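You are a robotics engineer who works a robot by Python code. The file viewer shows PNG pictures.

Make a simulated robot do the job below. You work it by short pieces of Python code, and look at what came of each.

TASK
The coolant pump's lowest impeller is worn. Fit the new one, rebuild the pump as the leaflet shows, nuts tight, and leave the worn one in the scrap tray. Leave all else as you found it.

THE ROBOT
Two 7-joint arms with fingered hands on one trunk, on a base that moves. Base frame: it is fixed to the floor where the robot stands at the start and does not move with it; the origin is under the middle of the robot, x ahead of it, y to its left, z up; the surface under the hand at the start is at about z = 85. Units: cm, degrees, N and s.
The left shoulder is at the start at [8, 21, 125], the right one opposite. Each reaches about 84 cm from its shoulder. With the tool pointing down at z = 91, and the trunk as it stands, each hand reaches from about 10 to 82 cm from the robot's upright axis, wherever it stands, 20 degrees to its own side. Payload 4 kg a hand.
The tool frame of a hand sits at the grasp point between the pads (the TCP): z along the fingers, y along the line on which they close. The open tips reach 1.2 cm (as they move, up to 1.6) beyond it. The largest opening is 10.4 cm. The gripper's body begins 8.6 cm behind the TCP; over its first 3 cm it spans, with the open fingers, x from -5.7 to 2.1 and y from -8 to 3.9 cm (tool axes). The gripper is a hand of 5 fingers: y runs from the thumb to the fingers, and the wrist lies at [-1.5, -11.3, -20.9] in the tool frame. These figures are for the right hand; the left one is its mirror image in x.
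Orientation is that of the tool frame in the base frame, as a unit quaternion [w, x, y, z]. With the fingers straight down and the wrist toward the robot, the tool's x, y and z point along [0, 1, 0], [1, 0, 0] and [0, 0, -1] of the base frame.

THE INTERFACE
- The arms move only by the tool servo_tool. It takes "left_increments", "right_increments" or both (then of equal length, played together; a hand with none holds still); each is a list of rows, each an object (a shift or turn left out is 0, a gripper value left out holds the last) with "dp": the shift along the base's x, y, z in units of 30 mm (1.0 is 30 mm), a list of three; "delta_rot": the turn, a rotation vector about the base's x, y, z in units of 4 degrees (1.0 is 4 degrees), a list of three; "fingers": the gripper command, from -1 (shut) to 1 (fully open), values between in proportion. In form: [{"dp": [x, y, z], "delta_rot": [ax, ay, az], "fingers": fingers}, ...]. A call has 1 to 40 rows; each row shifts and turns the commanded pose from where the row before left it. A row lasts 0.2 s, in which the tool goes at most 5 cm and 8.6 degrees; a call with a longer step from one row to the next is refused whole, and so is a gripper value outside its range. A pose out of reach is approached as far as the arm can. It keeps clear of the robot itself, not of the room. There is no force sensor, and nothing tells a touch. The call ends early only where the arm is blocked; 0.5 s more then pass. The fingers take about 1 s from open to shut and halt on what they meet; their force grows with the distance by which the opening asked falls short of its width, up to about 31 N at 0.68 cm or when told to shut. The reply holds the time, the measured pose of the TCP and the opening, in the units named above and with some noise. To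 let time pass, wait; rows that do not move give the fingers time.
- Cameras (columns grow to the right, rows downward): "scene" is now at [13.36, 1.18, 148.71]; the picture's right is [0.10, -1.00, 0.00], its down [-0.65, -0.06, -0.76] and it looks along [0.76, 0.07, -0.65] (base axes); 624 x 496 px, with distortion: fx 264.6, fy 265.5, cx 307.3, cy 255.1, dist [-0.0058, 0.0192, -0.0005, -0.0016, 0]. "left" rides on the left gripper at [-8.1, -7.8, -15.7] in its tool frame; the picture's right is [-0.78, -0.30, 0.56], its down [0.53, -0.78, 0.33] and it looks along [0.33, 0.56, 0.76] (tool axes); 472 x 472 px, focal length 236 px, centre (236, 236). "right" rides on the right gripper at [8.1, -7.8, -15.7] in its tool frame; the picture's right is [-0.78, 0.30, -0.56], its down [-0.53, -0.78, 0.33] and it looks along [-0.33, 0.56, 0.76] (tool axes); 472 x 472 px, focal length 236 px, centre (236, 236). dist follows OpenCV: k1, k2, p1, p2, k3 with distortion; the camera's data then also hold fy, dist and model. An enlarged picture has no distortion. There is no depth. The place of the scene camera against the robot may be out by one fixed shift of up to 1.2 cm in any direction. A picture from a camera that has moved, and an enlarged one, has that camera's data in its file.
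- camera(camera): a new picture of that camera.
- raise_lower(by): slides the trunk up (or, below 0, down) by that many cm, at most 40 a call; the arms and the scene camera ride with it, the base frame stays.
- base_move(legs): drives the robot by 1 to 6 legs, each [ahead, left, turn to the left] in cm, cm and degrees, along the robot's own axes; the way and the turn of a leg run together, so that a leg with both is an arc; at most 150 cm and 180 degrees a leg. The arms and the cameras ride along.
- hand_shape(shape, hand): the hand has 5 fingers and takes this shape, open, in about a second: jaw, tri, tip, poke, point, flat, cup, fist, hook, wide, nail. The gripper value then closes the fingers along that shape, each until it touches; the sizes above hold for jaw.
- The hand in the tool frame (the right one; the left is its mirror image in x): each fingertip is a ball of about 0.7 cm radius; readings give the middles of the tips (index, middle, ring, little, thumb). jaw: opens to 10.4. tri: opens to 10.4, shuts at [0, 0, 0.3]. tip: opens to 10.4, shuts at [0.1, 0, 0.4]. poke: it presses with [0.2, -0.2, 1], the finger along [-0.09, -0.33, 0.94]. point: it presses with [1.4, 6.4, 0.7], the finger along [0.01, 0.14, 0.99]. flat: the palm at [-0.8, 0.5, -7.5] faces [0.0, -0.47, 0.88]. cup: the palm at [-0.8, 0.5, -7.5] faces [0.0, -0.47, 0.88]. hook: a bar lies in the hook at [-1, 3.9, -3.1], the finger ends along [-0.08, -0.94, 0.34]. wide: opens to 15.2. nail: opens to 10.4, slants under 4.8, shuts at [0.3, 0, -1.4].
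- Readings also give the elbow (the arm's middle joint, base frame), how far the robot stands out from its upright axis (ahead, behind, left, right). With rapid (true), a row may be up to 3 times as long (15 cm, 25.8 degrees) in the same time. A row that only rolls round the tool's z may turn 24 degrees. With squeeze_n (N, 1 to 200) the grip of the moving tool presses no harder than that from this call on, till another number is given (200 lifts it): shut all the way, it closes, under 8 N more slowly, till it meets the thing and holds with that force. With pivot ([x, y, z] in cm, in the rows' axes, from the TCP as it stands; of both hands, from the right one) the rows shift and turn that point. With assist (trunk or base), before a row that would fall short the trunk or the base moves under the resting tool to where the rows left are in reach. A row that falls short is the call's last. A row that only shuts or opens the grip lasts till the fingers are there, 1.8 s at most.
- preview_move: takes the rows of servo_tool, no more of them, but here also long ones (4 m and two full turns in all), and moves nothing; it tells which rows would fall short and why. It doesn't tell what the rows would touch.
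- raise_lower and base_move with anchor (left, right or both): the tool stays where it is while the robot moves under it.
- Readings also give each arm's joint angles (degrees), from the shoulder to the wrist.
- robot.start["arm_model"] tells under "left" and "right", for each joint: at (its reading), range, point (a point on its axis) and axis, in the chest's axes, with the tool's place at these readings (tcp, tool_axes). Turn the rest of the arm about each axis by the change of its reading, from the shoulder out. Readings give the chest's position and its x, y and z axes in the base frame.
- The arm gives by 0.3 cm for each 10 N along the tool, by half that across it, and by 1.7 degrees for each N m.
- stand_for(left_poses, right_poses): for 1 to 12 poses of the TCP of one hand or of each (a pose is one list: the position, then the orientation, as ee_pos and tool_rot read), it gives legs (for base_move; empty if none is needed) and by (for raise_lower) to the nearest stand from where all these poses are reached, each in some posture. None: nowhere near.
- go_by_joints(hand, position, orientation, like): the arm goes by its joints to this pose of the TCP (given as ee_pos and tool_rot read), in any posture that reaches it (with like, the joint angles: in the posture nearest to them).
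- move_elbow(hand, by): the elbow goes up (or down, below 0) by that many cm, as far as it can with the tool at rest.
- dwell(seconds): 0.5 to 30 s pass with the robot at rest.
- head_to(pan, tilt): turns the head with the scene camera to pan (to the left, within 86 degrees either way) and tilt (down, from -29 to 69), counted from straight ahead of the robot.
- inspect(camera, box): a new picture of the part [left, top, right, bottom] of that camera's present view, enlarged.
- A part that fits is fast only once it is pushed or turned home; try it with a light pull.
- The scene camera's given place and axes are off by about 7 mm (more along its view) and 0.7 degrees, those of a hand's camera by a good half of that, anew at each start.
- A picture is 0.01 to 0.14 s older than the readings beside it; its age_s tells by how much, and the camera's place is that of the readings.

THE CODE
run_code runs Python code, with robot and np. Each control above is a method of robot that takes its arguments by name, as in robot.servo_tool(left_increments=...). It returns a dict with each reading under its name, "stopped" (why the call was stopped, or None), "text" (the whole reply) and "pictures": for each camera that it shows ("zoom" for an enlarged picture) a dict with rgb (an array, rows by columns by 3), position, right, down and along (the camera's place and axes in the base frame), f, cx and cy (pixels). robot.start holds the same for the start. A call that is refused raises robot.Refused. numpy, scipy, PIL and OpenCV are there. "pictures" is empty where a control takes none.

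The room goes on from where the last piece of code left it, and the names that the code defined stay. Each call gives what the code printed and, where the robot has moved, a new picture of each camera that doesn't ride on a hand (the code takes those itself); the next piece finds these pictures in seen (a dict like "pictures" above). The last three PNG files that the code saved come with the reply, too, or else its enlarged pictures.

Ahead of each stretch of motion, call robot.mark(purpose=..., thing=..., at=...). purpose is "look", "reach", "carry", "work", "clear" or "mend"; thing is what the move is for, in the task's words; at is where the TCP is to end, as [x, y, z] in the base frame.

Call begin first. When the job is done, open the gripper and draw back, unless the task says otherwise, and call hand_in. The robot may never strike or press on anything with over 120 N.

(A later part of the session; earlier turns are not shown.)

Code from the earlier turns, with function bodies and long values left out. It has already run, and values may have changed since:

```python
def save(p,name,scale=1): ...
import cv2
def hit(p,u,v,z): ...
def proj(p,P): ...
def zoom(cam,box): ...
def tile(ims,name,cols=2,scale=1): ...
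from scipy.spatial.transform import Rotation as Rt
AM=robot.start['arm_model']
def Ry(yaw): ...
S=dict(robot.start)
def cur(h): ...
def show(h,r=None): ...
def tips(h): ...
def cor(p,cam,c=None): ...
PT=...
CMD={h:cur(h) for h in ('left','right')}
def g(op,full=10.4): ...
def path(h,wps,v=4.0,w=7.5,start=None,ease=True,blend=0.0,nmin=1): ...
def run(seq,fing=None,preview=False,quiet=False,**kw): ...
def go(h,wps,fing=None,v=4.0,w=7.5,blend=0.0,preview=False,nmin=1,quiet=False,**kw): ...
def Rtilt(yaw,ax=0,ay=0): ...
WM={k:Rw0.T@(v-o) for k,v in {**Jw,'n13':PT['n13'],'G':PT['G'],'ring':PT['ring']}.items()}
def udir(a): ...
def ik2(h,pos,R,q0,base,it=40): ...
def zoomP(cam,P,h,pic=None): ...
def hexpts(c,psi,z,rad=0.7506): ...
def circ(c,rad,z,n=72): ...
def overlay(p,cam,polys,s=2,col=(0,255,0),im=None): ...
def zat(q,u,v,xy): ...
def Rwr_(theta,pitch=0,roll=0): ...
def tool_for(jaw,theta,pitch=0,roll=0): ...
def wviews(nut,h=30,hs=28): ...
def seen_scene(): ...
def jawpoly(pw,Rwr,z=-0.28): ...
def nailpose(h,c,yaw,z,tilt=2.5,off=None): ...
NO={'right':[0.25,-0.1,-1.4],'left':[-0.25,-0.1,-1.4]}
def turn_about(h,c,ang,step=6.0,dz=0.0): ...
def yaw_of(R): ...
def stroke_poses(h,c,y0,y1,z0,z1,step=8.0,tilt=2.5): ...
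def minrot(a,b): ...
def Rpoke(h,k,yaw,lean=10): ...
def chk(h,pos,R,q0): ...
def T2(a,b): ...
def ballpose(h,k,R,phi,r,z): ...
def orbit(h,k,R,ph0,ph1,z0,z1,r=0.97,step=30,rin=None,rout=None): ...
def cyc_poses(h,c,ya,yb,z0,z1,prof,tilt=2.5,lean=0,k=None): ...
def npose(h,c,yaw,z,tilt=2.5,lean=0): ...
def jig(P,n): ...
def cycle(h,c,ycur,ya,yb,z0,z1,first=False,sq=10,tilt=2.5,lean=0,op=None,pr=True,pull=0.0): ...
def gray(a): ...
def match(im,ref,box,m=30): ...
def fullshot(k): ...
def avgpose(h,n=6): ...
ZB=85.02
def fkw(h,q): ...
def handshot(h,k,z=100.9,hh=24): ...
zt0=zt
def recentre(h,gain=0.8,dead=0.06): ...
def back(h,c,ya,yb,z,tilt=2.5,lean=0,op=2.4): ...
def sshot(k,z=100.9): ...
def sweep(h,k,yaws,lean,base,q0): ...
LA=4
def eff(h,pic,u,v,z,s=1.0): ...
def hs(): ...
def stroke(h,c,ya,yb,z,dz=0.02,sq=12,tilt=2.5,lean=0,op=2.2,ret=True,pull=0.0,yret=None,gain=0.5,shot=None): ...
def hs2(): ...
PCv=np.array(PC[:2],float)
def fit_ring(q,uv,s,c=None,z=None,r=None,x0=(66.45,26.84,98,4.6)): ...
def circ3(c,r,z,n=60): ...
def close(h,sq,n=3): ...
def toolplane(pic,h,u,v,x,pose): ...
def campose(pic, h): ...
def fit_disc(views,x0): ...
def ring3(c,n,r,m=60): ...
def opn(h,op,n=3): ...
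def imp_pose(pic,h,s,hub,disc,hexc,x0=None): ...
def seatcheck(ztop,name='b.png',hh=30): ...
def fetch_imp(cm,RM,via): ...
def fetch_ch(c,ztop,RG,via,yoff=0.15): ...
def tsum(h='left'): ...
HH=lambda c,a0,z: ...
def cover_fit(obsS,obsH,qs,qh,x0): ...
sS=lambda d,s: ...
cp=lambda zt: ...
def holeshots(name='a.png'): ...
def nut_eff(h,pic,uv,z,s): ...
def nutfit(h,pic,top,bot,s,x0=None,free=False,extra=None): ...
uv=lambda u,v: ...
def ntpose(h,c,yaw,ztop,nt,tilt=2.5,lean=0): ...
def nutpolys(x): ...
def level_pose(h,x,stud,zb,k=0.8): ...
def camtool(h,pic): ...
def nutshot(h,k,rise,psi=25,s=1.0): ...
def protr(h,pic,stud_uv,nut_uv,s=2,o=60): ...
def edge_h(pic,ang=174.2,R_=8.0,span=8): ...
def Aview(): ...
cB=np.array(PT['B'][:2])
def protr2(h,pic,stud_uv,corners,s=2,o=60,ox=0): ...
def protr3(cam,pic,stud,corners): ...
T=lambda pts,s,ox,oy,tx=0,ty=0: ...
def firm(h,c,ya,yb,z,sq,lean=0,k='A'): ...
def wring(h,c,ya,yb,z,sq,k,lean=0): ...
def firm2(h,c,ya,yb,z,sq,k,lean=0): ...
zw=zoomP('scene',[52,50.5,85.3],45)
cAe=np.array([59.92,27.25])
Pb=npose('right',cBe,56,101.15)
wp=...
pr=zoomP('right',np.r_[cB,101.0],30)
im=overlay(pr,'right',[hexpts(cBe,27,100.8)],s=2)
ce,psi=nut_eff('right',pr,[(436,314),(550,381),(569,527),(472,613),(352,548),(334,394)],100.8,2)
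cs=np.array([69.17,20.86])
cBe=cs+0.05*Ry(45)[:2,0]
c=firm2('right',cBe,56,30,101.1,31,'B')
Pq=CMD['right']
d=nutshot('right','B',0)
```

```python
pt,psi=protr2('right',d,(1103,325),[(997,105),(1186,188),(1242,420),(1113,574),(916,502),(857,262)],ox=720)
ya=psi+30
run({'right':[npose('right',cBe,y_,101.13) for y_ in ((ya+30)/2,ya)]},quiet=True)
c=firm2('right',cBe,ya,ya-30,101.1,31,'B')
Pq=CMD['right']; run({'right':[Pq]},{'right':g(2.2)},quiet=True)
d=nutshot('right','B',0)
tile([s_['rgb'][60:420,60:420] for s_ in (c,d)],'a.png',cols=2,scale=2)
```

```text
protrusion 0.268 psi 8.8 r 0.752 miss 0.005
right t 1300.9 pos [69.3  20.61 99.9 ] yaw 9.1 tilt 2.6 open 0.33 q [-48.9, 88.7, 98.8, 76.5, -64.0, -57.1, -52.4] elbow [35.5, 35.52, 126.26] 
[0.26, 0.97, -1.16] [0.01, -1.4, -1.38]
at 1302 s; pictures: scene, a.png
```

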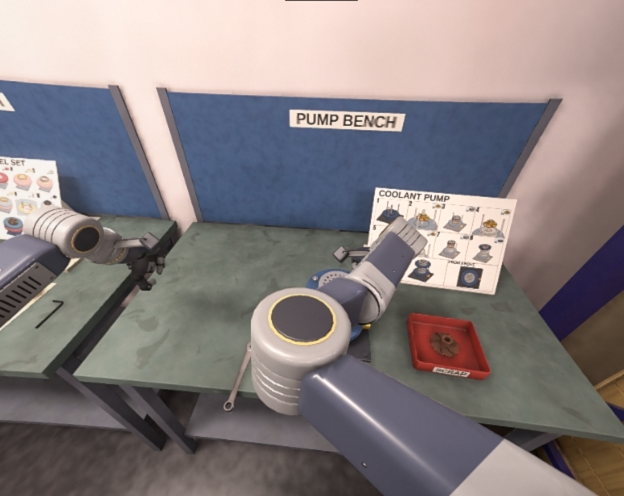

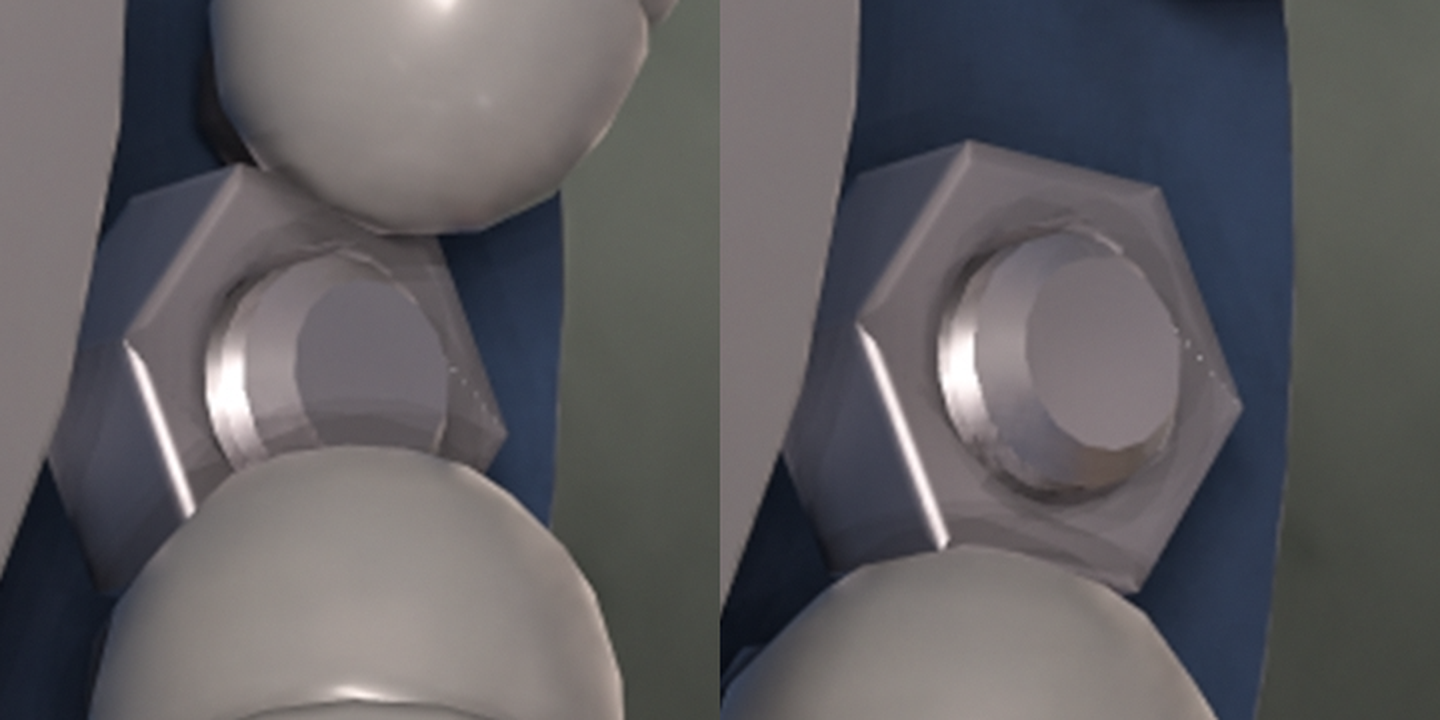

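```python
protr2('right',d,(1103,353),[(968,140),(1160,187),(1243,407),(1138,591),(944,554),(855,325)],ox=720)
st=robot.start
print({k:st[k] for k in st if k.startswith(('right_','left_')) and 'finger' not in k})
print({k:S[k] for k in S if not k.startswith(('left_','right_'))})
print(AM['left']['range'])
qw=cor(zw,'scene')
ring_=hit(qw,466/2,893/2,85.75); th=hit(qw,797/2,96/2,85.58); sh=[hit(qw,u/2,v/2,85.45) for u,v in [(700,300),(640,460),(560,670)]]
jw=hit(qw,808/2,68/2,85.58)
print(ring_,th,jw,sh,np.degrees(np.arctan2(*(ring_-th)[1::-1])),np.linalg.norm(ring_-th))
print([hit(qw,u/2,v/2,ZB).round(2) for u,v in [(100,625),(450,665),(1000,722)]])
```

```text
protrusion 0.266 psi 56.7 r 0.755 miss 0.000
{'left_ee_pos': [45.1, 38.65, 122.49], 'left_tool_rot': [0.0, 0.707, 0.707, -0.002], 'left_opening': 10.37, 'left_shape': 'jaw', 'left_joint angles': [64.9, 80.0, -32.6, 97.4, 68.1, -112.2, 13.1], 'left_elbow': [19.56, 47.94, 118.18], 'right_ee_pos': [58.39, -10.16, 113.23], 'right_tool_rot': [0.0, 0.707, 0.707, -0.002], 'right_opening': 10.36, 'right_shape': 'jaw', 'right_joint angles': [-32.5, 63.8, 27.6, 86.9, -32.0, -104.0, -9.1], 'right_elbow': [29.36, -6.19, 110.21]}
{'stopped': None, 'text': 'time_s: 0.0\nleft_ee_pos: [45.1, 38.65, 122.49]\nleft_tool_rot: [0.0, 0.707, 0.707, -0.002]\nleft_opening: 10.37\nleft_shape: jaw\nleft_fingertips: [[-0.65, 5.78, 0.28], [1.12, 5.87, 0.42], [2.78, 6.0, 0.08], [4.27, 5.66, -1.97], [-0.02, -5.97, 0.21]]\nleft_joint angles: [64.9, 80.0, -32.6, 97.4, 68.1, -112.2, 13.1]\nleft_elbow: [19.56, 47.94, 118.18]\nright_ee_pos: [58.39, -10.16, 113.23]\nright_tool_rot: [0.0, 0.707, 0.707, -0.002]\nright_opening: 10.36\nright_shape: jaw\nright_fingertips: [[0.65, 5.8, 0.29], [-1.12, 5.87, 0.36], [-2.73, 5.91, 0.02], [-4.28, 5.71, -1.87],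 [0.04, -6.0, 0.21]]\nright_joint angles: [-32.5, 63.8, 27.6, 86.9, -32.0, -104.0, -9.1]\nright_elbow: [29.36, -6.19, 110.21]\ntrunk travel left (down, up): [-62.5, 21.5]\nrobot x, y, heading: [-0.21, 0.14, 0.0]\nstands out: [65.9, 27.0, 54.9, 29.7]\nchest position: [0.38, 0.11, 125.0]\nchest axes: [[1.0, 0.0, -0.0027], [0.0, 1.0, -0.0014], [0.0027, 0.0014, 1.0]]\nhead pan, tilt: [5.5, 40.4]', 'time_s': 1302.4, 'trunk travel left (down, up)': [-63.9, 20.1], 'robot x, y, heading': [9.45, 34.99, -5.7], 'stands out': [67.6, 27.0, 56.0, 29.9], 'chest position': [9.42, 35.38, 126.39], 'chest axes': [[0.9949, -0.101, -0.0027], [0.101, 0.9949, -0.0017], [0.0029, 0.0014, 1.0]], 'head pan, tilt': [5.5, 40.4], 'pictures': {'scene': {'position': array([ 13.36,   1.18, 148.71]), 'right': array([ 0.1, -1. ,  0. ]), 'down': array([-0.65, -0.06, -0.76]), 'along': array([ 0.76,  0.07, -0.65]), 'f': 264.6, 'cx': 307.3, 'cy': 255.1, 'fy': 265.5, 'dist': array([-0.01,  0.02, -0.  , -0.  ,  0.  ]), 'model': 'radial', 'age_s': 0.049, 'rgb': array([[[251, 237, 228],
        [251, 238, 229],
        [251, 238, 228],
        ...,
        [141, 116, 112],
        [141, 116, 112],
        [141, 115, 111]],

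       [[251, 238, 228],
        [250, 237, 228],
        [250, 237, 228],
        ...,
        [139, 116, 111],
        [140, 116, 112],
        [139, 115, 111]],

       [[249, 236, 228],
        [249, 236, 228],
        [249, 236, 228],
        ...,
        [139, 116, 112],
        [139, 116, 111],
        [138, 116, 110]],

       ...,

       [[ 89,  77,  73],
        [ 88,  77,  72],
        [ 87,  76,  72],
        ...,
        [131,  99,  64],
        [131,  99,  64],
        [133, 101,  67]],

       [[ 89,  76,  73],
        [ 86,  74,  70],
        [ 87,  76,  73],
        ...,
        [131,  99,  64],
        [131,  99,  64],
        [131,  99,  66]],

       [[ 88,  77,  73],
        [ 88,  76,  72],
        [ 87,  76,  73],
        ...,
        [132, 100,  64],
        [130,  98,  63],
        [129,  98,  63]]], shape=(496, 624, 3), dtype=uint8)}, 'right': {'position': array([ 50.61,  -2.08, 128.87]), 'right': array([ 0.3 , -0.78,  0.56]), 'down': array([-0.78, -0.53, -0.33]), 'along': array([ 0.55, -0.33, -0.76]), 'f': 236.5, 'cx': 236.0, 'cy': 236.0, 'age_s': 0.024, 'rgb': array([[[123, 129, 121],
        [124, 129, 121],
        [123, 129, 121],
        ...,
        [ 81,  91, 119],
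        [ 82,  92, 121],
        [ 81,  91, 120]],

       [[120, 126, 117],
        [122, 128, 119],
        [121, 128, 118],
        ...,
        [ 82,  92, 120],
        [ 83,  93, 121],
        [ 82,  93, 121]],

       [[119, 126, 116],
        [120, 127, 117],
        [121, 128, 118],
        ...,
        [ 82,  94, 121],
        [ 83,  94, 121],
        [ 83,  93, 121]],

       ...,

       [[ 63,  56,  58],
        [ 61,  55,  56],
        [ 62,  56,  57],
        ...,
        [ 33,  30,  27],
        [ 25,  25,  22],
        [ 25,  27,  25]],

       [[ 60,  55,  57],
        [ 61,  55,  57],
        [ 62,  55,  56],
        ...,
        [ 31,  29,  25],
        [ 26,  27,  24],
        [ 25,  27,  24]],

       [[ 62,  57,  59],
        [ 62,  56,  58],
        [ 62,  56,  57],
        ...,
        [ 32,  31,  27],
        [ 24,  26,  22],
        [ 26,  29,  24]]], shape=(472, 472, 3), dtype=uint8)}, 'left': {'position': array([ 37.24,  30.63, 138.22]), 'right': array([-0.3 , -0.78, -0.56]), 'down': array([-0.78,  0.53, -0.33]), 'along': array([ 0.55,  0.33, -0.76]), 'f': 236.5, 'cx': 236.0, 'cy': 236.0, 'age_s': 0.047, 'rgb': array([[[230, 214, 204],
        [230, 214, 205],
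        [229, 213, 204],
        ...,
        [207, 191, 180],
        [213, 196, 185],
        [216, 200, 188]],

       [[229, 213, 204],
        [229, 213, 205],
        [229, 213, 205],
        ...,
        [219, 205, 193],
        [216, 201, 189],
        [216, 200, 189]],

       [[230, 213, 205],
        [229, 213, 205],
        [230, 214, 207],
        ...,
        [218, 205, 194],
        [217, 203, 191],
        [217, 202, 191]],

       ...,

       [[ 37,  32,  29],
        [ 39,  33,  31],
        [ 38,  32,  30],
        ...,
        [ 94,  86,  83],
        [ 96,  87,  84],
        [ 94,  85,  83]],

       [[ 37,  31,  28],
        [ 38,  32,  30],
        [ 38,  33,  31],
        ...,
        [ 95,  87,  83],
        [ 96,  87,  84],
        [ 96,  87,  84]],

       [[ 38,  33,  30],
        [ 39,  34,  31],
        [ 38,  32,  30],
        ...,
        [ 94,  86,  81],
        [ 93,  84,  81],
        [ 94,  84,  82]]], shape=(472, 472, 3), dtype=uint8)}}, 'arm_model': {'left': {'at': [64.93, 79.98, -32.62, 97.42, 68.14, -112.18, 13.1], 'range': [[-107.0, 107.0], [-66.0, 124.0], [-147.0, 147.0], [2.0, 147.0], [-164.0, 164.0], [-115.0, 115.0], [-172.0, 172.0]], 'point': [[7.65, 20.81, 7.06], [7.67, 20.82, 0.06], [11.43, 28.85, -1.48], [19.1, 47.78, -6.75], [22.83, 44.01, 1.5], [32.82, 39.7, 18.75], [37.06, 39.71, 13.18]], 'axis': [[-0.0027, -0.0014, 1.0], [0.9058, -0.4237, 0.0018], [-0.4177, -0.8922, 0.1716], [0.7246, -0.4411, -0.5296], [-0.4897, 0.2112, -0.8459], [-0.1803, -0.9738, -0.1388], [-0.6051, -0.0014, 0.7962]], 'slides': [False, False, False, False, False, False, False], 'tcp': [44.25, 38.24, -2.12], 'tool_axes': [[-0.0002, 1.0, 0.0016], [1.0, 0.0001, 0.0041], [0.0041, 0.0016, -1.0]]}, 'right': {'at': [-32.48, 63.79, 27.58, 86.94, -31.99, -103.99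, -9.12], 'range': [[-107.0, 107.0], [-66.0, 124.0], [-147.0, 147.0], [2.0, 147.0], [-164.0, 164.0], [-115.0, 115.0], [-172.0, 172.0]], 'point': [[7.65, -21.19, 7.0], [7.67, -21.18, 0.0], [14.49, -16.84, -3.95], [29.25, -6.34, -14.76], [33.72, -8.82, -6.39], [46.29, -11.99, 9.36], [50.53, -11.98, 3.79]], 'axis': [[0.0027, 0.0014, -1.0], [0.5371, -0.8435, 0.0002], [0.758, 0.4825, -0.4389], [0.3047, -0.8569, -0.4158], [0.6164, -0.1554, 0.772], [-0.1263, -0.9872, -0.0978], [0.6052, 0.0015, -0.7961]], 'slides': [False, False, False, False, False, False, False], 'tcp': [57.73, -10.45, -11.51], 'tool_axes': [[0.0001, 1.0, 0.0019], [1.0, -0.0001, 0.0043], [0.0043, 0.0019, -1.0]]}}, "left joints allow a turn about the tool's z of": [110.0, -150.0], "right joints allow a turn about the tool's z of": [110.0, -90.0]}
[[-107.0, 107.0], [-66.0, 124.0], [-147.0, 147.0], [2.0, 147.0], [-164.0, 164.0], [-115.0, 115.0], [-172.0, 172.0]]
[45.36 51.8  85.75] [59.46 48.68 85.58] [60.04 48.56 85.58] [array([55.47, 49.85, 85.45]), array([52.52, 50.39, 85.45]), array([48.95, 51.07, 85.45])] 167.5486624264143 14.44049539972129
[array([49.89, 59.16, 85.02]), array([49.21, 53.05, 85.02]), array([48.26, 43.64, 85.02])]
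at 1302 s; pictures: none, as the robot has not moved
```

```python
wj=np.array([60.04,48.56]); wd=np.array([np.cos(np.radians(167.55)),np.sin(np.radians(167.55))])
wc=np.array([52.52,50.39]); wc=wc+wd*(((wj+6.8*wd)-wc)@wd); print(wc)
yW=77.5
Pq=CMD['right']
pr_=path('right',[(Pq[0]+[0,-0.3,3.6],Pq[1]),(np.array([60,2,107.]),Rtilt(-10,2.5)),(np.array([50,-16,107.]),Rtilt(-25,2.5))],v=4.5,blend=0.8)
Pw=npose('left',wc,yW,ZB+3.5,tilt=4)
pl_=[CMD['left']]*3+path('left',[(Pw[0]+[1,3,8],Rtilt(65,4)),Pw],v=3.5,w=7.5,blend=0.8)
r=run({'left':list(pl_),'right':list(pr_)},preview=True)
tg=np.array([91.5,40.2])
Pd=npose('left',tg,-16,ZB+1.6,tilt=-18)
ext=path('left',[npose('left',wc,yW,ZB+0.9,tilt=4),npose('left',wc+[6,3],70,ZB+2.5),npose('left',[76,52],20,ZB+2.5,tilt=-5),Pd],start=Pw,v=4.8,w=8.5,ease=False)
r=run({'left':list(pl_[3:])+ext},preview=True); print(r['text'][600:1400])
qq=lambda R:[float(v) for v in np.roll(Rt.from_matrix(R).as_quat(),1)]
r=robot.stand_for(left_poses=[list(map(float,Pw[0]))+qq(Pw[1]),list(map(float,Pd[0]))+qq(Pd[1]),list(map(float,npose('left',tg,-16,ZB+0.9)[0]))+qq(Rtilt(-16,2.5))]); print(r['text'][:400])
```

```text
[53.44 50.19]
16 rows: every row is in reach
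left fingertips at the last pose, as now bent (base frame): [[53.7, 52.1, 88.3], [52.2, 50.3, 91.8], [50.5, 50.4, 92.6], [49.5, 50.6, 93.3], [53.0, 48.4, 88.7]]
right fingertips at the last pose, as now bent (base frame): [[51.9, -16.6, 108.2], [49.5, -16.7, 111.8], [48.6, -18.0, 112.6], [48.1, -19.0, 113.2], [48.5, -15.0, 108.6]]
26 rows: left hand would fall short: row 26 (row 26: joint 4 at its end (1 is at the shoulder); short by 2.8 cm and 5.0 degrees; the last pose is in reach with the trunk moved by -10.0 cm; with assist the robot looks for a place from which the rows are in reach)
left fingertips at the last pose, as now bent (base frame): [[93.3, 39.7, 87.1], [90.4, 41.5, 89.7], [90.4, 43.3, 90.3], [90.4, 44.5, 91.0], [89.7, 40.6, 86.2]]

legs: [[15.0, 0.0, 0.0], [0.0, 0.0, -15.0]]
by: 0.0
at 1302 s; pictures: scene
```

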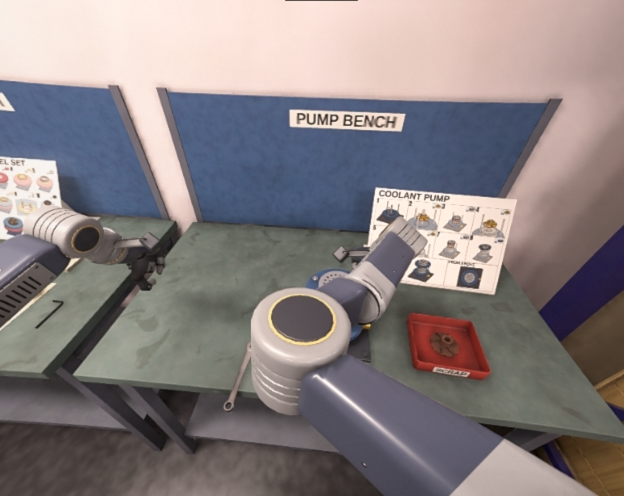

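```python
hd=np.radians(-5.7); dB=9.0*np.array([np.cos(hd),np.sin(hd),0])
sh=lambda P:(P[0]-dB,P[1])
Pw2=sh(npose('left',wc,yW,ZB+7.5,tilt=4))
pl_=path('left',[(Pw2[0]+[4,4,5],Rtilt(60,4)),Pw2],v=3.5,w=7.5,blend=0.8)
ext=path('left',[sh(P) for P in [npose('left',wc,yW,ZB+0.9,tilt=4),npose('left',wc+[6,3],70,ZB+2.5),npose('left',[76,52],20,ZB+2.5,tilt=-5),Pd,npose('left',tg,-16,ZB+0.9)]],start=Pw2,v=4.8,w=8.5,ease=False)
r=run({'left':list(pl_)+ext},preview=True); print(r['text'][600:1400])
q=np.array(S['left_joint angles']); B2=(18.4,34.1,-5.7,126)
for P in pl_: q,e,m,el=ik2('left',P[0]+dB,P[1],q,B2)
print(q.round(0),round(e,2),round(m),el.round(0))
for P in ext[::3]+[ext[-1]]:
    q,e,m,el=ik2('left',P[0]+dB,P[1],q,B2); print((P[0]+dB).round(0),q.round(0),round(e,2),round(m),el.round(0))
```

```text
28 rows: every row is in reach
left fingertips at the last pose, as now bent (base frame): [[84.4, 40.6, 85.7], [82.6, 42.1, 89.2], [82.8, 43.8, 90.0], [83.0, 44.9, 90.7], [80.7, 41.5, 86.0]]

[  35.   74. -114.  116.   60. -110.  170.] 0.18 2 [ 53.  70. 119.]
[53. 50. 86.] [  40.   60. -115.  111.   43. -112.  163.] 0.0 3 [ 49.  71. 112.]
[62. 53. 86.] [  44.   65. -114.  103.   34. -101.  136.] 0.0 14 [ 49.  73. 114.]
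[71. 53. 86.] [  47.   63. -109.   95.   21.  -84.  106.] 0.0 31 [ 48.  74. 113.]
[80. 50. 86.] [  43.   61. -102.   81.   16.  -60.   81.] 0.0 45 [ 48.  72. 112.]
[90. 42. 85.] [ 26.  61. -95.  53.  21. -28.  61.] 0.0 51 [ 53.  66. 112.]
[92. 40. 85.] [  8.  69. -89.  24.  74. -37.  11.] 0.0 22 [ 56.  58. 115.]
[92. 40. 85.] [  8.  68. -85.  24.  70. -38.  10.] 0.0 22 [ 56.  58. 115.]
at 1302 s; pictures: scene
```

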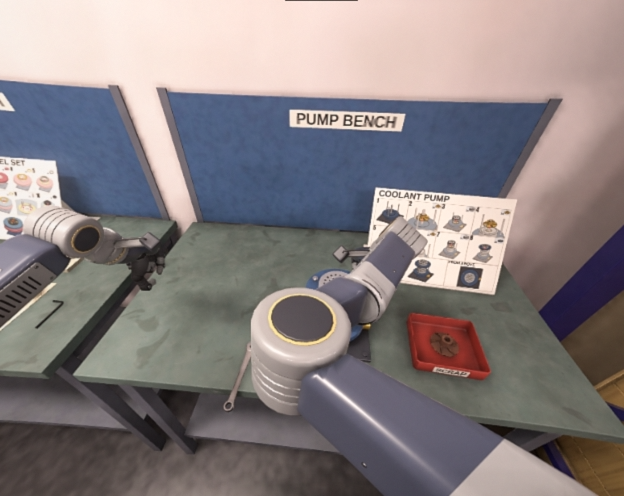

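```python
robot.mark(purpose='reach',thing='wrench',at=[53.4,50.2,84.6])
recentre('left',0.8)
pl_=[CMD['left']]*4+path('left',[(Pw[0]+[1,3,8],Rtilt(65,4)),Pw],v=3.5,w=7.5,blend=0.8)
run({'left':list(pl_),'right':list(pr_)},{'left':[None]*6+[g(2.8)],'right':[None]*5+[1.0]},squeeze_n=6)
pl=zoomP('left',np.r_[wc,ZB+0.5],110); 
wline=np.array([np.r_[wc+wd*t,ZB+0.45] for t in (-7,8)]); wn=np.array([-wd[1],wd[0]])
im=overlay(pl,'left',[wline,np.array([np.r_[wc+wn*t,ZB+0.45] for t in (-1.5,1.5)])],s=2); save({'rgb':im},'a.png')
zp=zoomP('scene',np.r_[PCv,96],50); save(zp,'b.png',2)
```

```text
left t 1307.0 pos [53.05 50.05 87.13] yaw 77.5 tilt 3.9 open 2.8 q [34.8, 59.9, -101.4, 94.8, 40.9, -110.7, 146.1] elbow [40.97, 69.83, 111.66] 
   meas-cmd [-0.09 -0.2   0.01] [ 0.09  0.13 -0.03]
right t 1307.0 pos [ 50.2  -15.99 106.96] yaw -25.2 tilt 2.6 open 9.4 q [-8.5, 98.4, 93.0, 98.1, -64.7, -75.1, -75.4] elbow [44.39, 17.05, 130.73] 
   meas-cmd [ 0.2   0.01 -0.04] [-0.18  0.2  -0.16]
at 1308 s; pictures: scene, a.png, b.png
```

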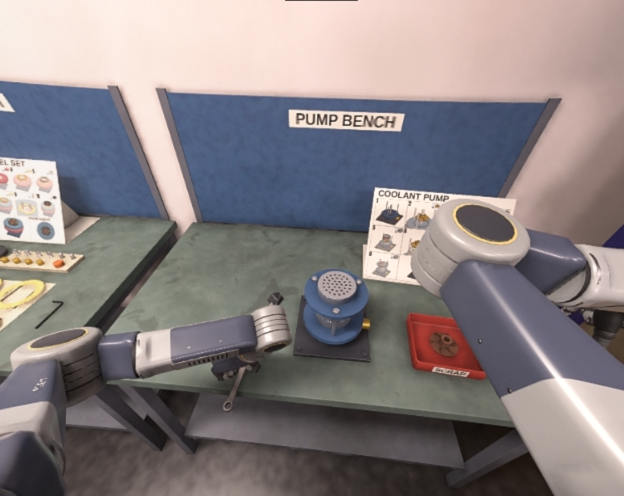

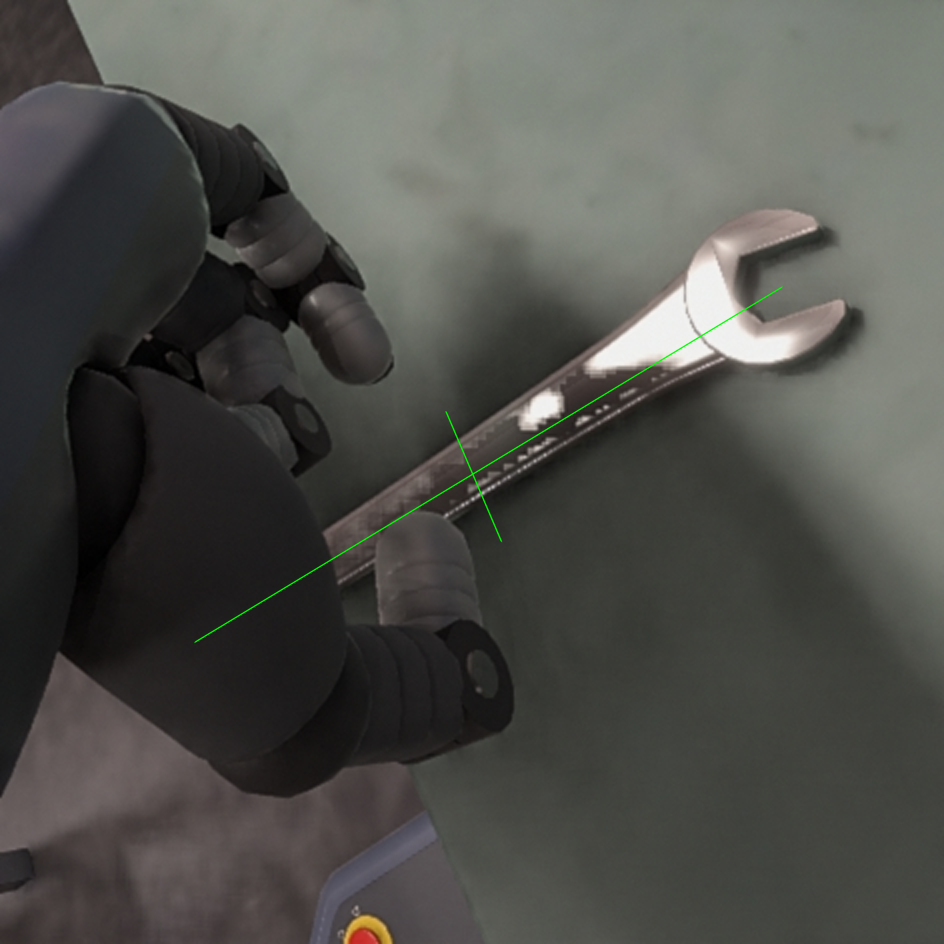

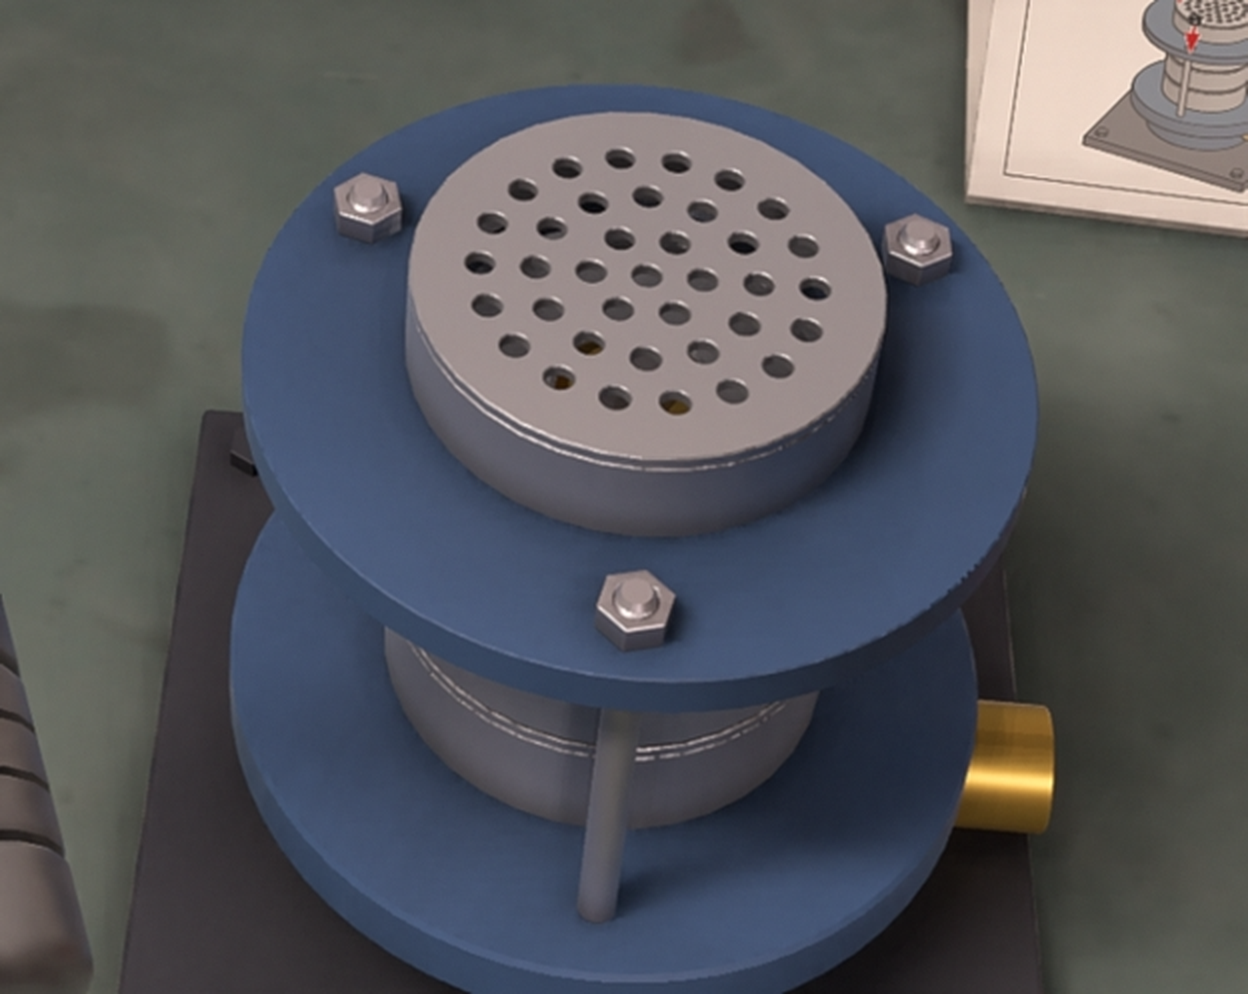

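```python
zn={k:zoomP('scene',np.r_[PT[k][:2],100.8],20) for k in 'ABC'}
def crop_nut(pic,k,h=60,s=5):
    u,v=proj(cor(pic,'scene'),np.r_[PT[k][:2],100.8])[0]; u,v=int(u)-h,int(v)-h
    return cv2.resize(pic['rgb'][v:v+2*h,u:u+2*h],None,fx=s,fy=s,interpolation=cv2.INTER_CUBIC),(u,v)
cr_={k:crop_nut(zn[k],k) for k in 'ABC'}; c0=crop_nut(zt0,'C'); print(zt0['position'],zn['C']['position'],zt0['f'],zn['C']['f'])
tile([cr_['A'][0],cr_['B'][0],cr_['C'][0],c0[0]],'a.png',cols=2)
```

```text
[ 22.5   34.74 149.78] [ 22.39  34.75 150.16] 4112.1 4112.1
at 1310 s; pictures: a.png
```

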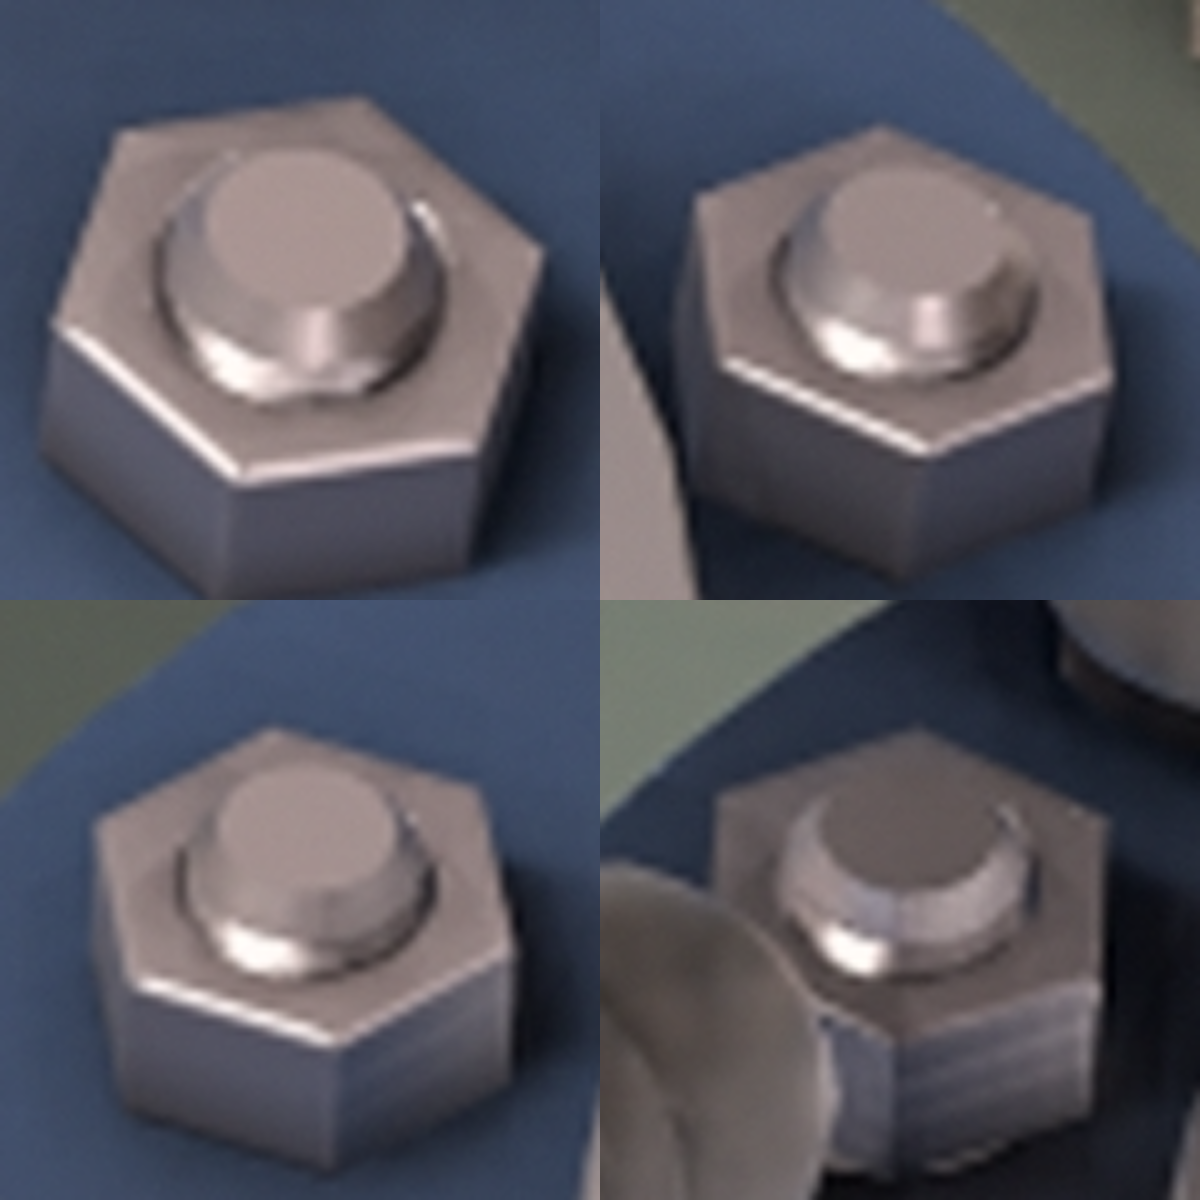

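```python
q=cor(pl,'left'); E=[hit(q,u/2,v/2,ZB+0.3) for u,v in [(463,441),(487,494),(600,345),(628,408),(330,532),(345,583)]]
mids=[(E[0]+E[1])/2,(E[2]+E[3])/2,(E[4]+E[5])/2]; print(np.round(mids,2),np.linalg.norm(E[0]-E[1]))
dv=mids[2]-mids[1]; print(np.degrees(np.arctan2(dv[1],dv[0])))
p,R=cur('left'); X=np.r_[wc+wn*((mids[0][:2]-wc)@wn),ZB]; ce=CMD['left'][0]+CMD['left'][1]@(R.T@(X-p)); print(ce)
dz=ce[2]-ZB
run({'left':[npose('left',ce,yW,ZB+dz+z,tilt=4) for z in (2.4,1.6,1.1,0.85)]})
close('left',8,4); print(S['left_opening'],S['left_fingertips'],cur('left')[0])
a=zoomP('left',np.r_[wc,ZB+0.5],110)
robot.mark(purpose='carry',thing='wrench',at=[91,40,85])
p0,R0_=CMD['left']
run({'left':[(p0+[0,0,d],R0_) for d in (0.4,1.0,1.6)]}); print(S['left_opening'],S['left_fingertips'])
b=zoomP('left',np.r_[wc,ZB+1.5],110); c=zoomP('scene',np.r_[wc,ZB+1],45)
tile([a,b],'a.png',cols=2,scale=1.7); save(c,'b.png',1.6)
```

```text
[[53.51 50.34 85.32]
 [56.9  49.71 85.32]
 [49.77 51.03 85.32]] 1.2535392900202837
169.5258861876053
[53.57 50.55 85.01]
left t 1313.4 pos [53.11 50.57 84.47] yaw 77.5 tilt 3.9 open 2.8 q [35.2, 58.4, -104.5, 91.8, 39.3, -106.7, 146.4] elbow [40.45, 69.54, 111.02] 
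   meas-cmd [-0.17 -0.05  0.02] [ 0.09  0.13 -0.03]
0.73 [[-0.28, 0.99, -1.2], [0.8, -0.38, -5.73], [2.5, -0.63, -6.39], [3.63, -0.74, -6.84], [-0.28, -1.41, -1.52]] [53.12 50.57 84.49]
left t 1317.1 pos [53.12 50.55 86.03] yaw 77.2 tilt 3.9 open 0.72 q [35.4, 59.4, -102.8, 93.7, 40.2, -108.8, 145.9] elbow [41.04, 69.79, 111.56] 
   meas-cmd [-0.16 -0.07 -0.02] [ 0.08  0.01 -0.26]
0.72 [[-0.28, 0.99, -1.2], [0.84, -0.24, -5.87], [2.54, -0.5, -6.53], [3.65, -0.56, -7.02], [-0.28, -1.41, -1.52]]
at 1318 s; pictures: scene, a.png, b.png
```

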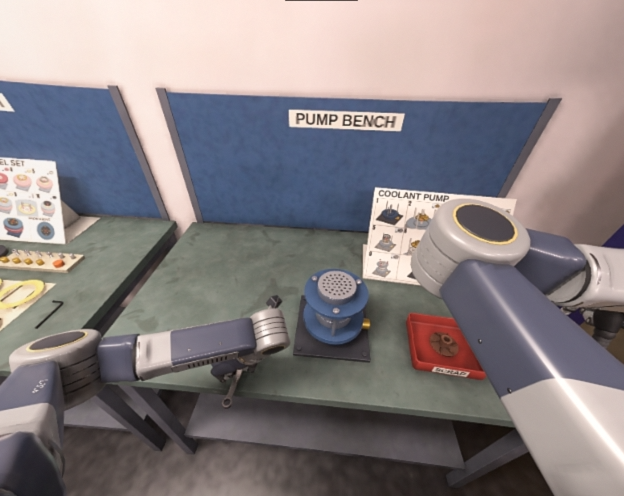

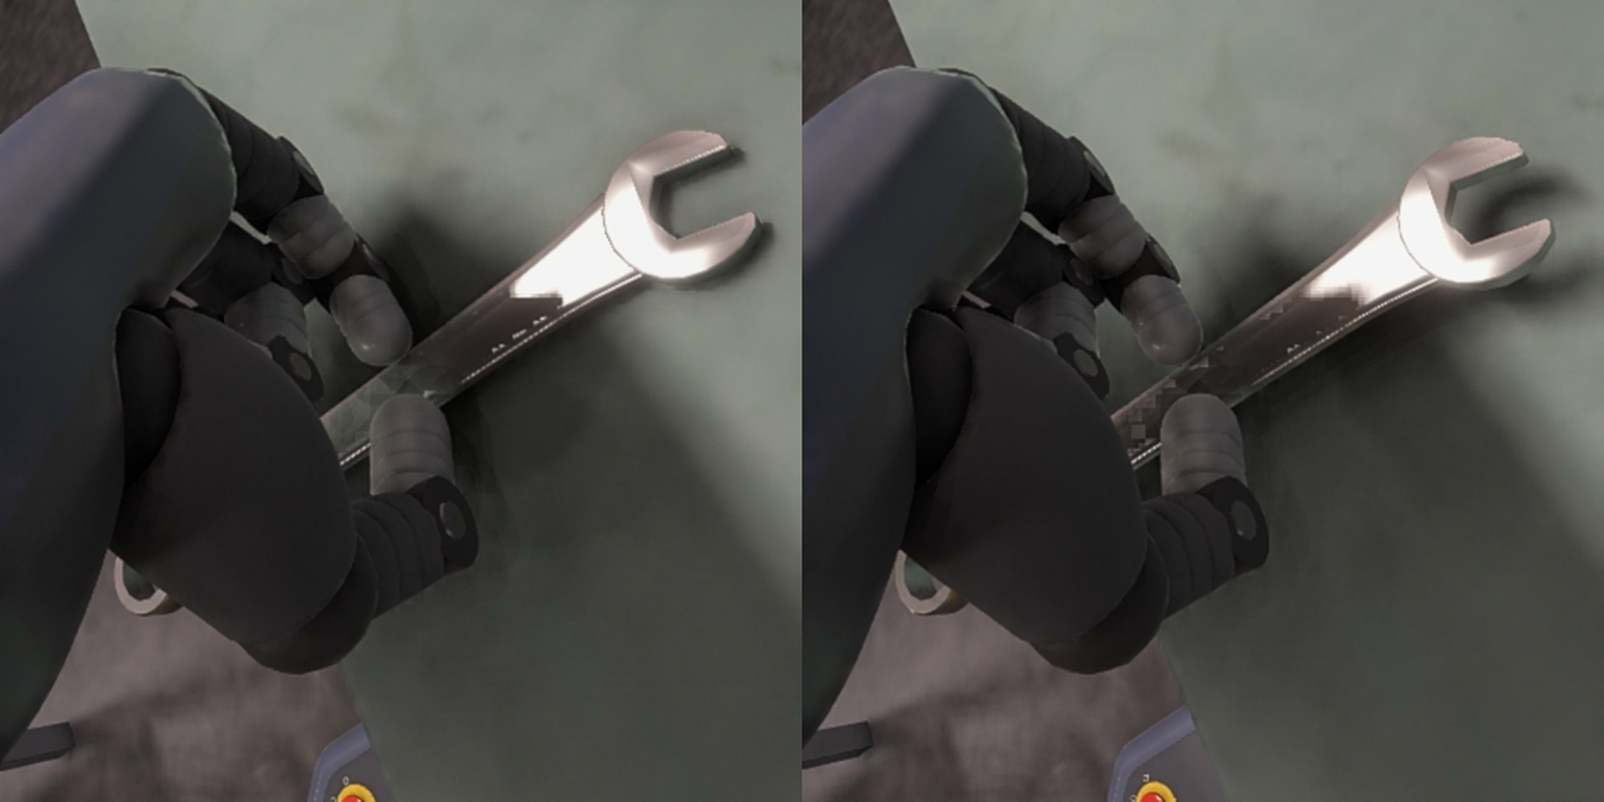

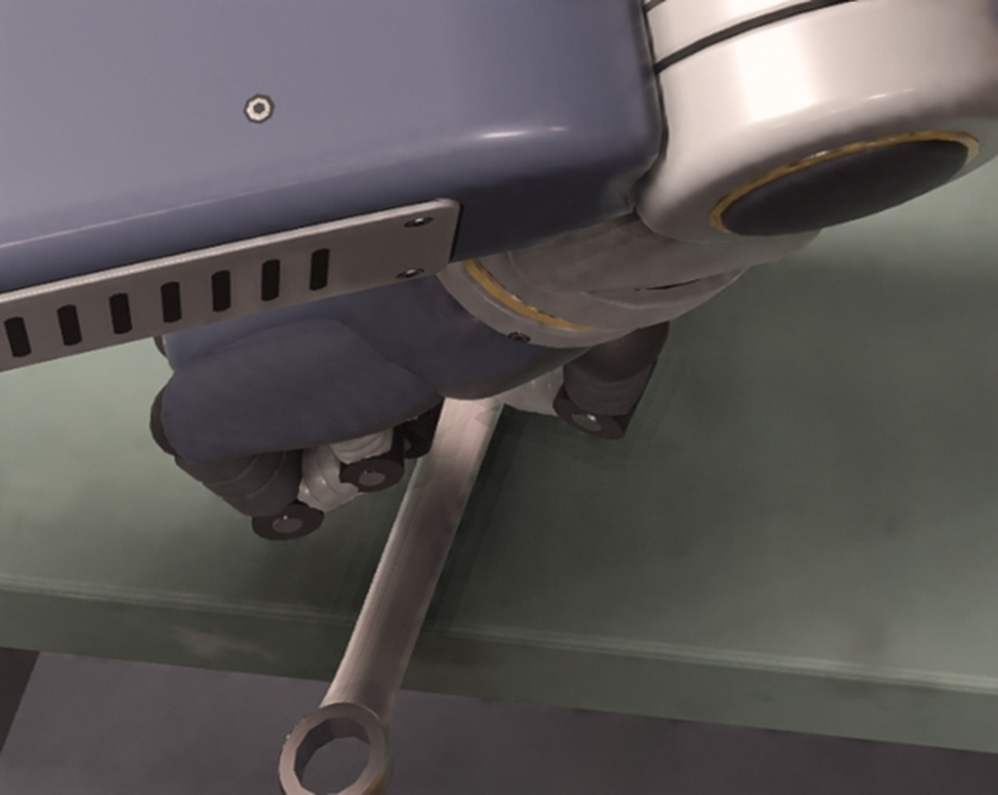

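```python
show('left'); show('right'); print(S['head pan, tilt'], S['robot x, y, heading'], S['stands out'], S['chest position'])
print(S['left_fingertips']); print(tips('left')); print(NO, ZB, tg, yW, wc, wd)
ps=robot.camera(camera='scene')['pictures']['scene']; save(ps,'a.png',1.6)
pl=robot.camera(camera='left')['pictures']['left']; 
z=zoomP('scene',cur('left')[0],55,ps)
tile([pl,z],'b.png',2,1.3)
```

```text
left t 1317.1 pos [53.12 50.55 86.03] yaw 77.2 tilt 3.9 open 0.72 q [35.4, 59.4, -102.8, 93.7, 40.2, -108.8, 145.9] elbow [41.04, 69.79, 111.56] 
right t 1317.1 pos [ 50.21 -15.94 107.  ] yaw -25.2 tilt 2.6 open 9.56 q [-8.6, 98.5, 92.9, 98.2, -64.8, -75.1, -75.3] elbow [44.65, 16.9, 131.01] 
[5.5, 40.4] [9.45, 34.99, -5.7] [52.5, 27.0, 44.2, 53.4] [9.34, 35.16, 126.42]
[[-0.28, 0.99, -1.2], [0.84, -0.24, -5.87], [2.54, -0.5, -6.53], [3.65, -0.56, -7.02], [-0.28, -1.41, -1.52]]
[[53.63 51.53 87.16]
 [52.34 50.89 91.9 ]
 [50.63 51.06 92.58]
 [49.55 51.28 93.07]
 [53.11 49.22 87.64]]
{'right': [0.37, -0.1, -1.4], 'left': [-0.3, -0.1, -1.4]} 85.02 [91.5 40.2] 77.5 [53.44 50.19] [-0.98  0.22]
at 1320 s; pictures: a.png, b.png
```

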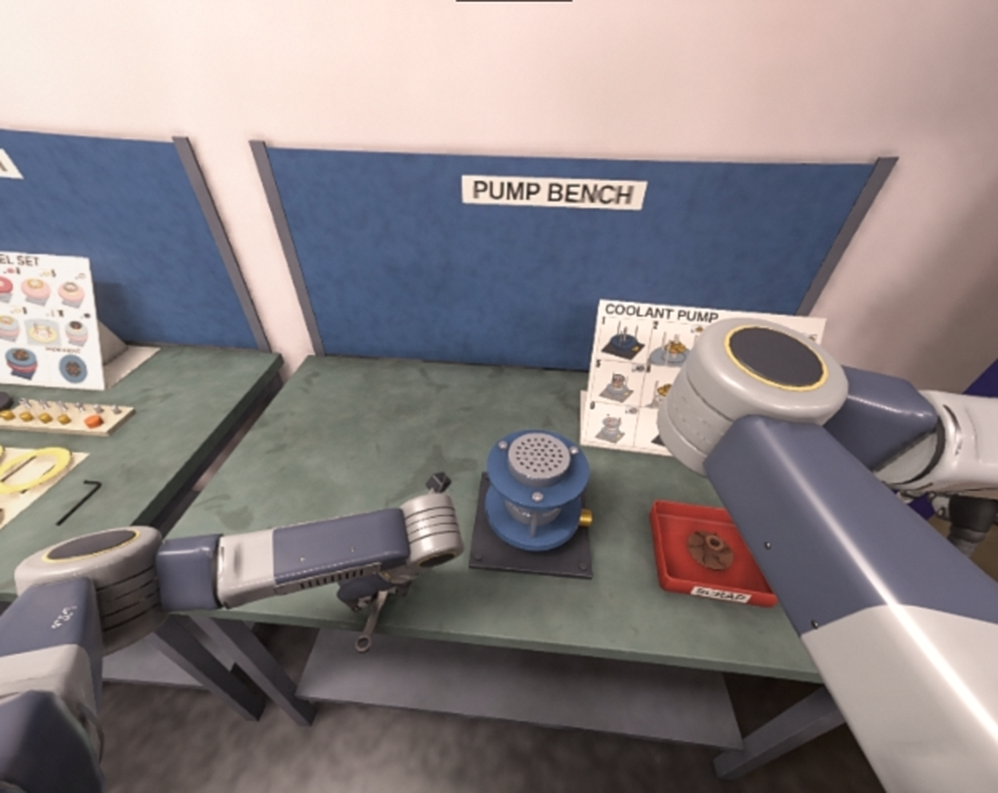

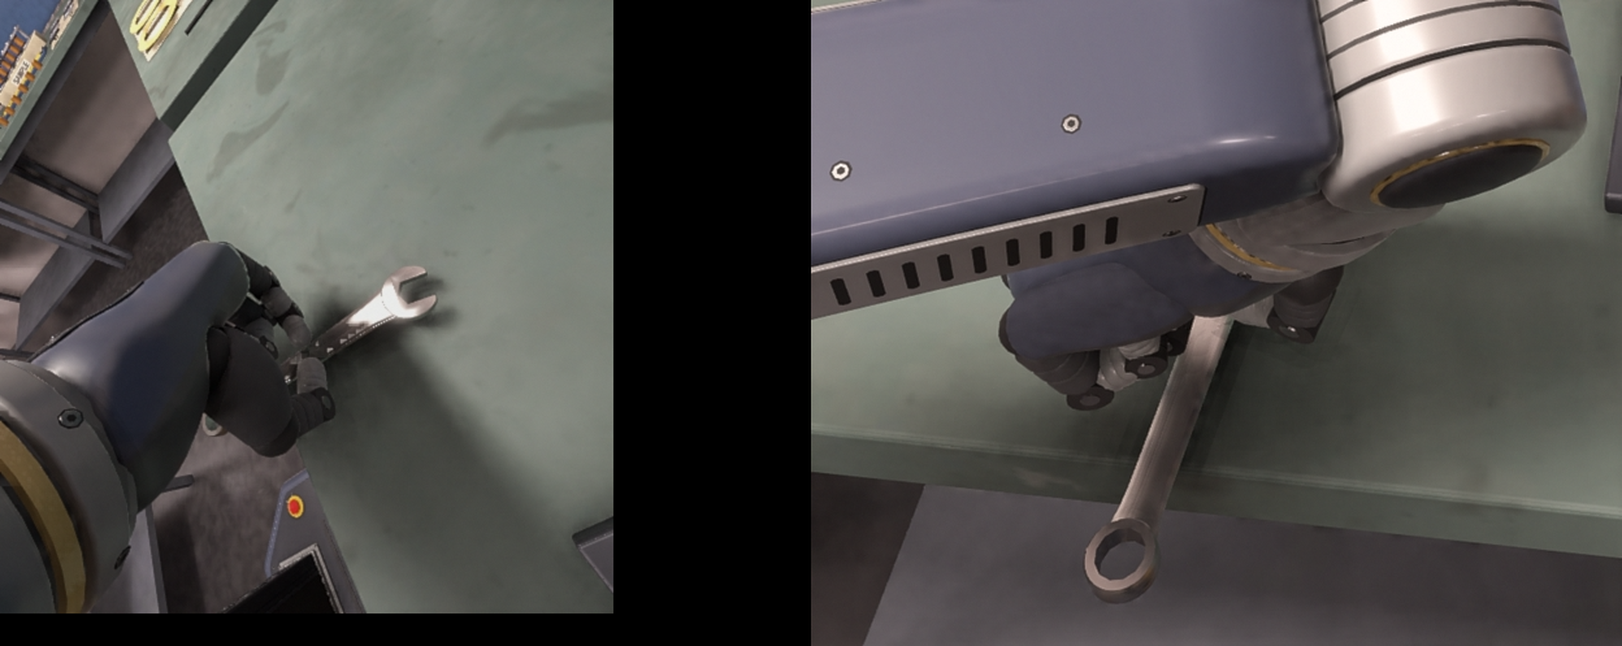

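```python
z1=zoom('left',[215,190,345,320]); z2=zoom('left',[215,235,295,315])
tile([z1,z2],'a.png',2,1.5)
print(WM if not hasattr(WM,'shape') else WM.shape, Pd)
import os; print([f for f in os.listdir('.') if f.endswith('.png')])
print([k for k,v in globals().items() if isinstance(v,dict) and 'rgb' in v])
```

```text
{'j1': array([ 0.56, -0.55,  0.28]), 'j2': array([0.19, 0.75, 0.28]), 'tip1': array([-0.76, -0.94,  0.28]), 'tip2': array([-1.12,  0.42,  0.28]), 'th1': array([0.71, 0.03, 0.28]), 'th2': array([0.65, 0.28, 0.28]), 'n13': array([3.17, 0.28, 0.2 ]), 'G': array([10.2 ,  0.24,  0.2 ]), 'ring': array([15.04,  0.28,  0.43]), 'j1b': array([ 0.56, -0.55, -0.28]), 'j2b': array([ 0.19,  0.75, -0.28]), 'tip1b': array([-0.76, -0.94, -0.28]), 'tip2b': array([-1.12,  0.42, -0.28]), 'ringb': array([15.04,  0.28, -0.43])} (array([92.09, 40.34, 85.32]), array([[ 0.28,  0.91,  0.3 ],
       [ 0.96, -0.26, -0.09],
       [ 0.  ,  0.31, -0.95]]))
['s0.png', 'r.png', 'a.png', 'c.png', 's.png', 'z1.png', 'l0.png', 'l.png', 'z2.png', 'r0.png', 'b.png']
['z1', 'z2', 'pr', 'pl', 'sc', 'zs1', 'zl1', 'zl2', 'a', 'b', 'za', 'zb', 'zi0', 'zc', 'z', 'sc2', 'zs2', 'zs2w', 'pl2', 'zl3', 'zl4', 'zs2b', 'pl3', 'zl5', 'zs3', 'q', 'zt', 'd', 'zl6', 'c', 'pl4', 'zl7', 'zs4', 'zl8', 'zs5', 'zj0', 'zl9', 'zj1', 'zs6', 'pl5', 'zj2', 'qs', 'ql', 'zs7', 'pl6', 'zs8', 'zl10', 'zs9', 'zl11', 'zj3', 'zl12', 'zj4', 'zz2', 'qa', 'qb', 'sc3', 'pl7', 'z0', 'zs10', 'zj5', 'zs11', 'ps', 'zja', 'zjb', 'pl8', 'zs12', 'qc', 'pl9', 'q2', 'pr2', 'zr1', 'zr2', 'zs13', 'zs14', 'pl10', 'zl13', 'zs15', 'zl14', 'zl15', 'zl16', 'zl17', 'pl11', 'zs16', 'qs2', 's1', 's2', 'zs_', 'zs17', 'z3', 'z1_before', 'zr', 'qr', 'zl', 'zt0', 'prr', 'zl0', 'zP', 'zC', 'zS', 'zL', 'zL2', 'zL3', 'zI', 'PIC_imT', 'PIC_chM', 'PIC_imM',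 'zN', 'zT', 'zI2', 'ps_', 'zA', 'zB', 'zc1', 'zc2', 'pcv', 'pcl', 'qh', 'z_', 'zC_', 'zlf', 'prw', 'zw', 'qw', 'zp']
at 1322 s; pictures: a.png
```

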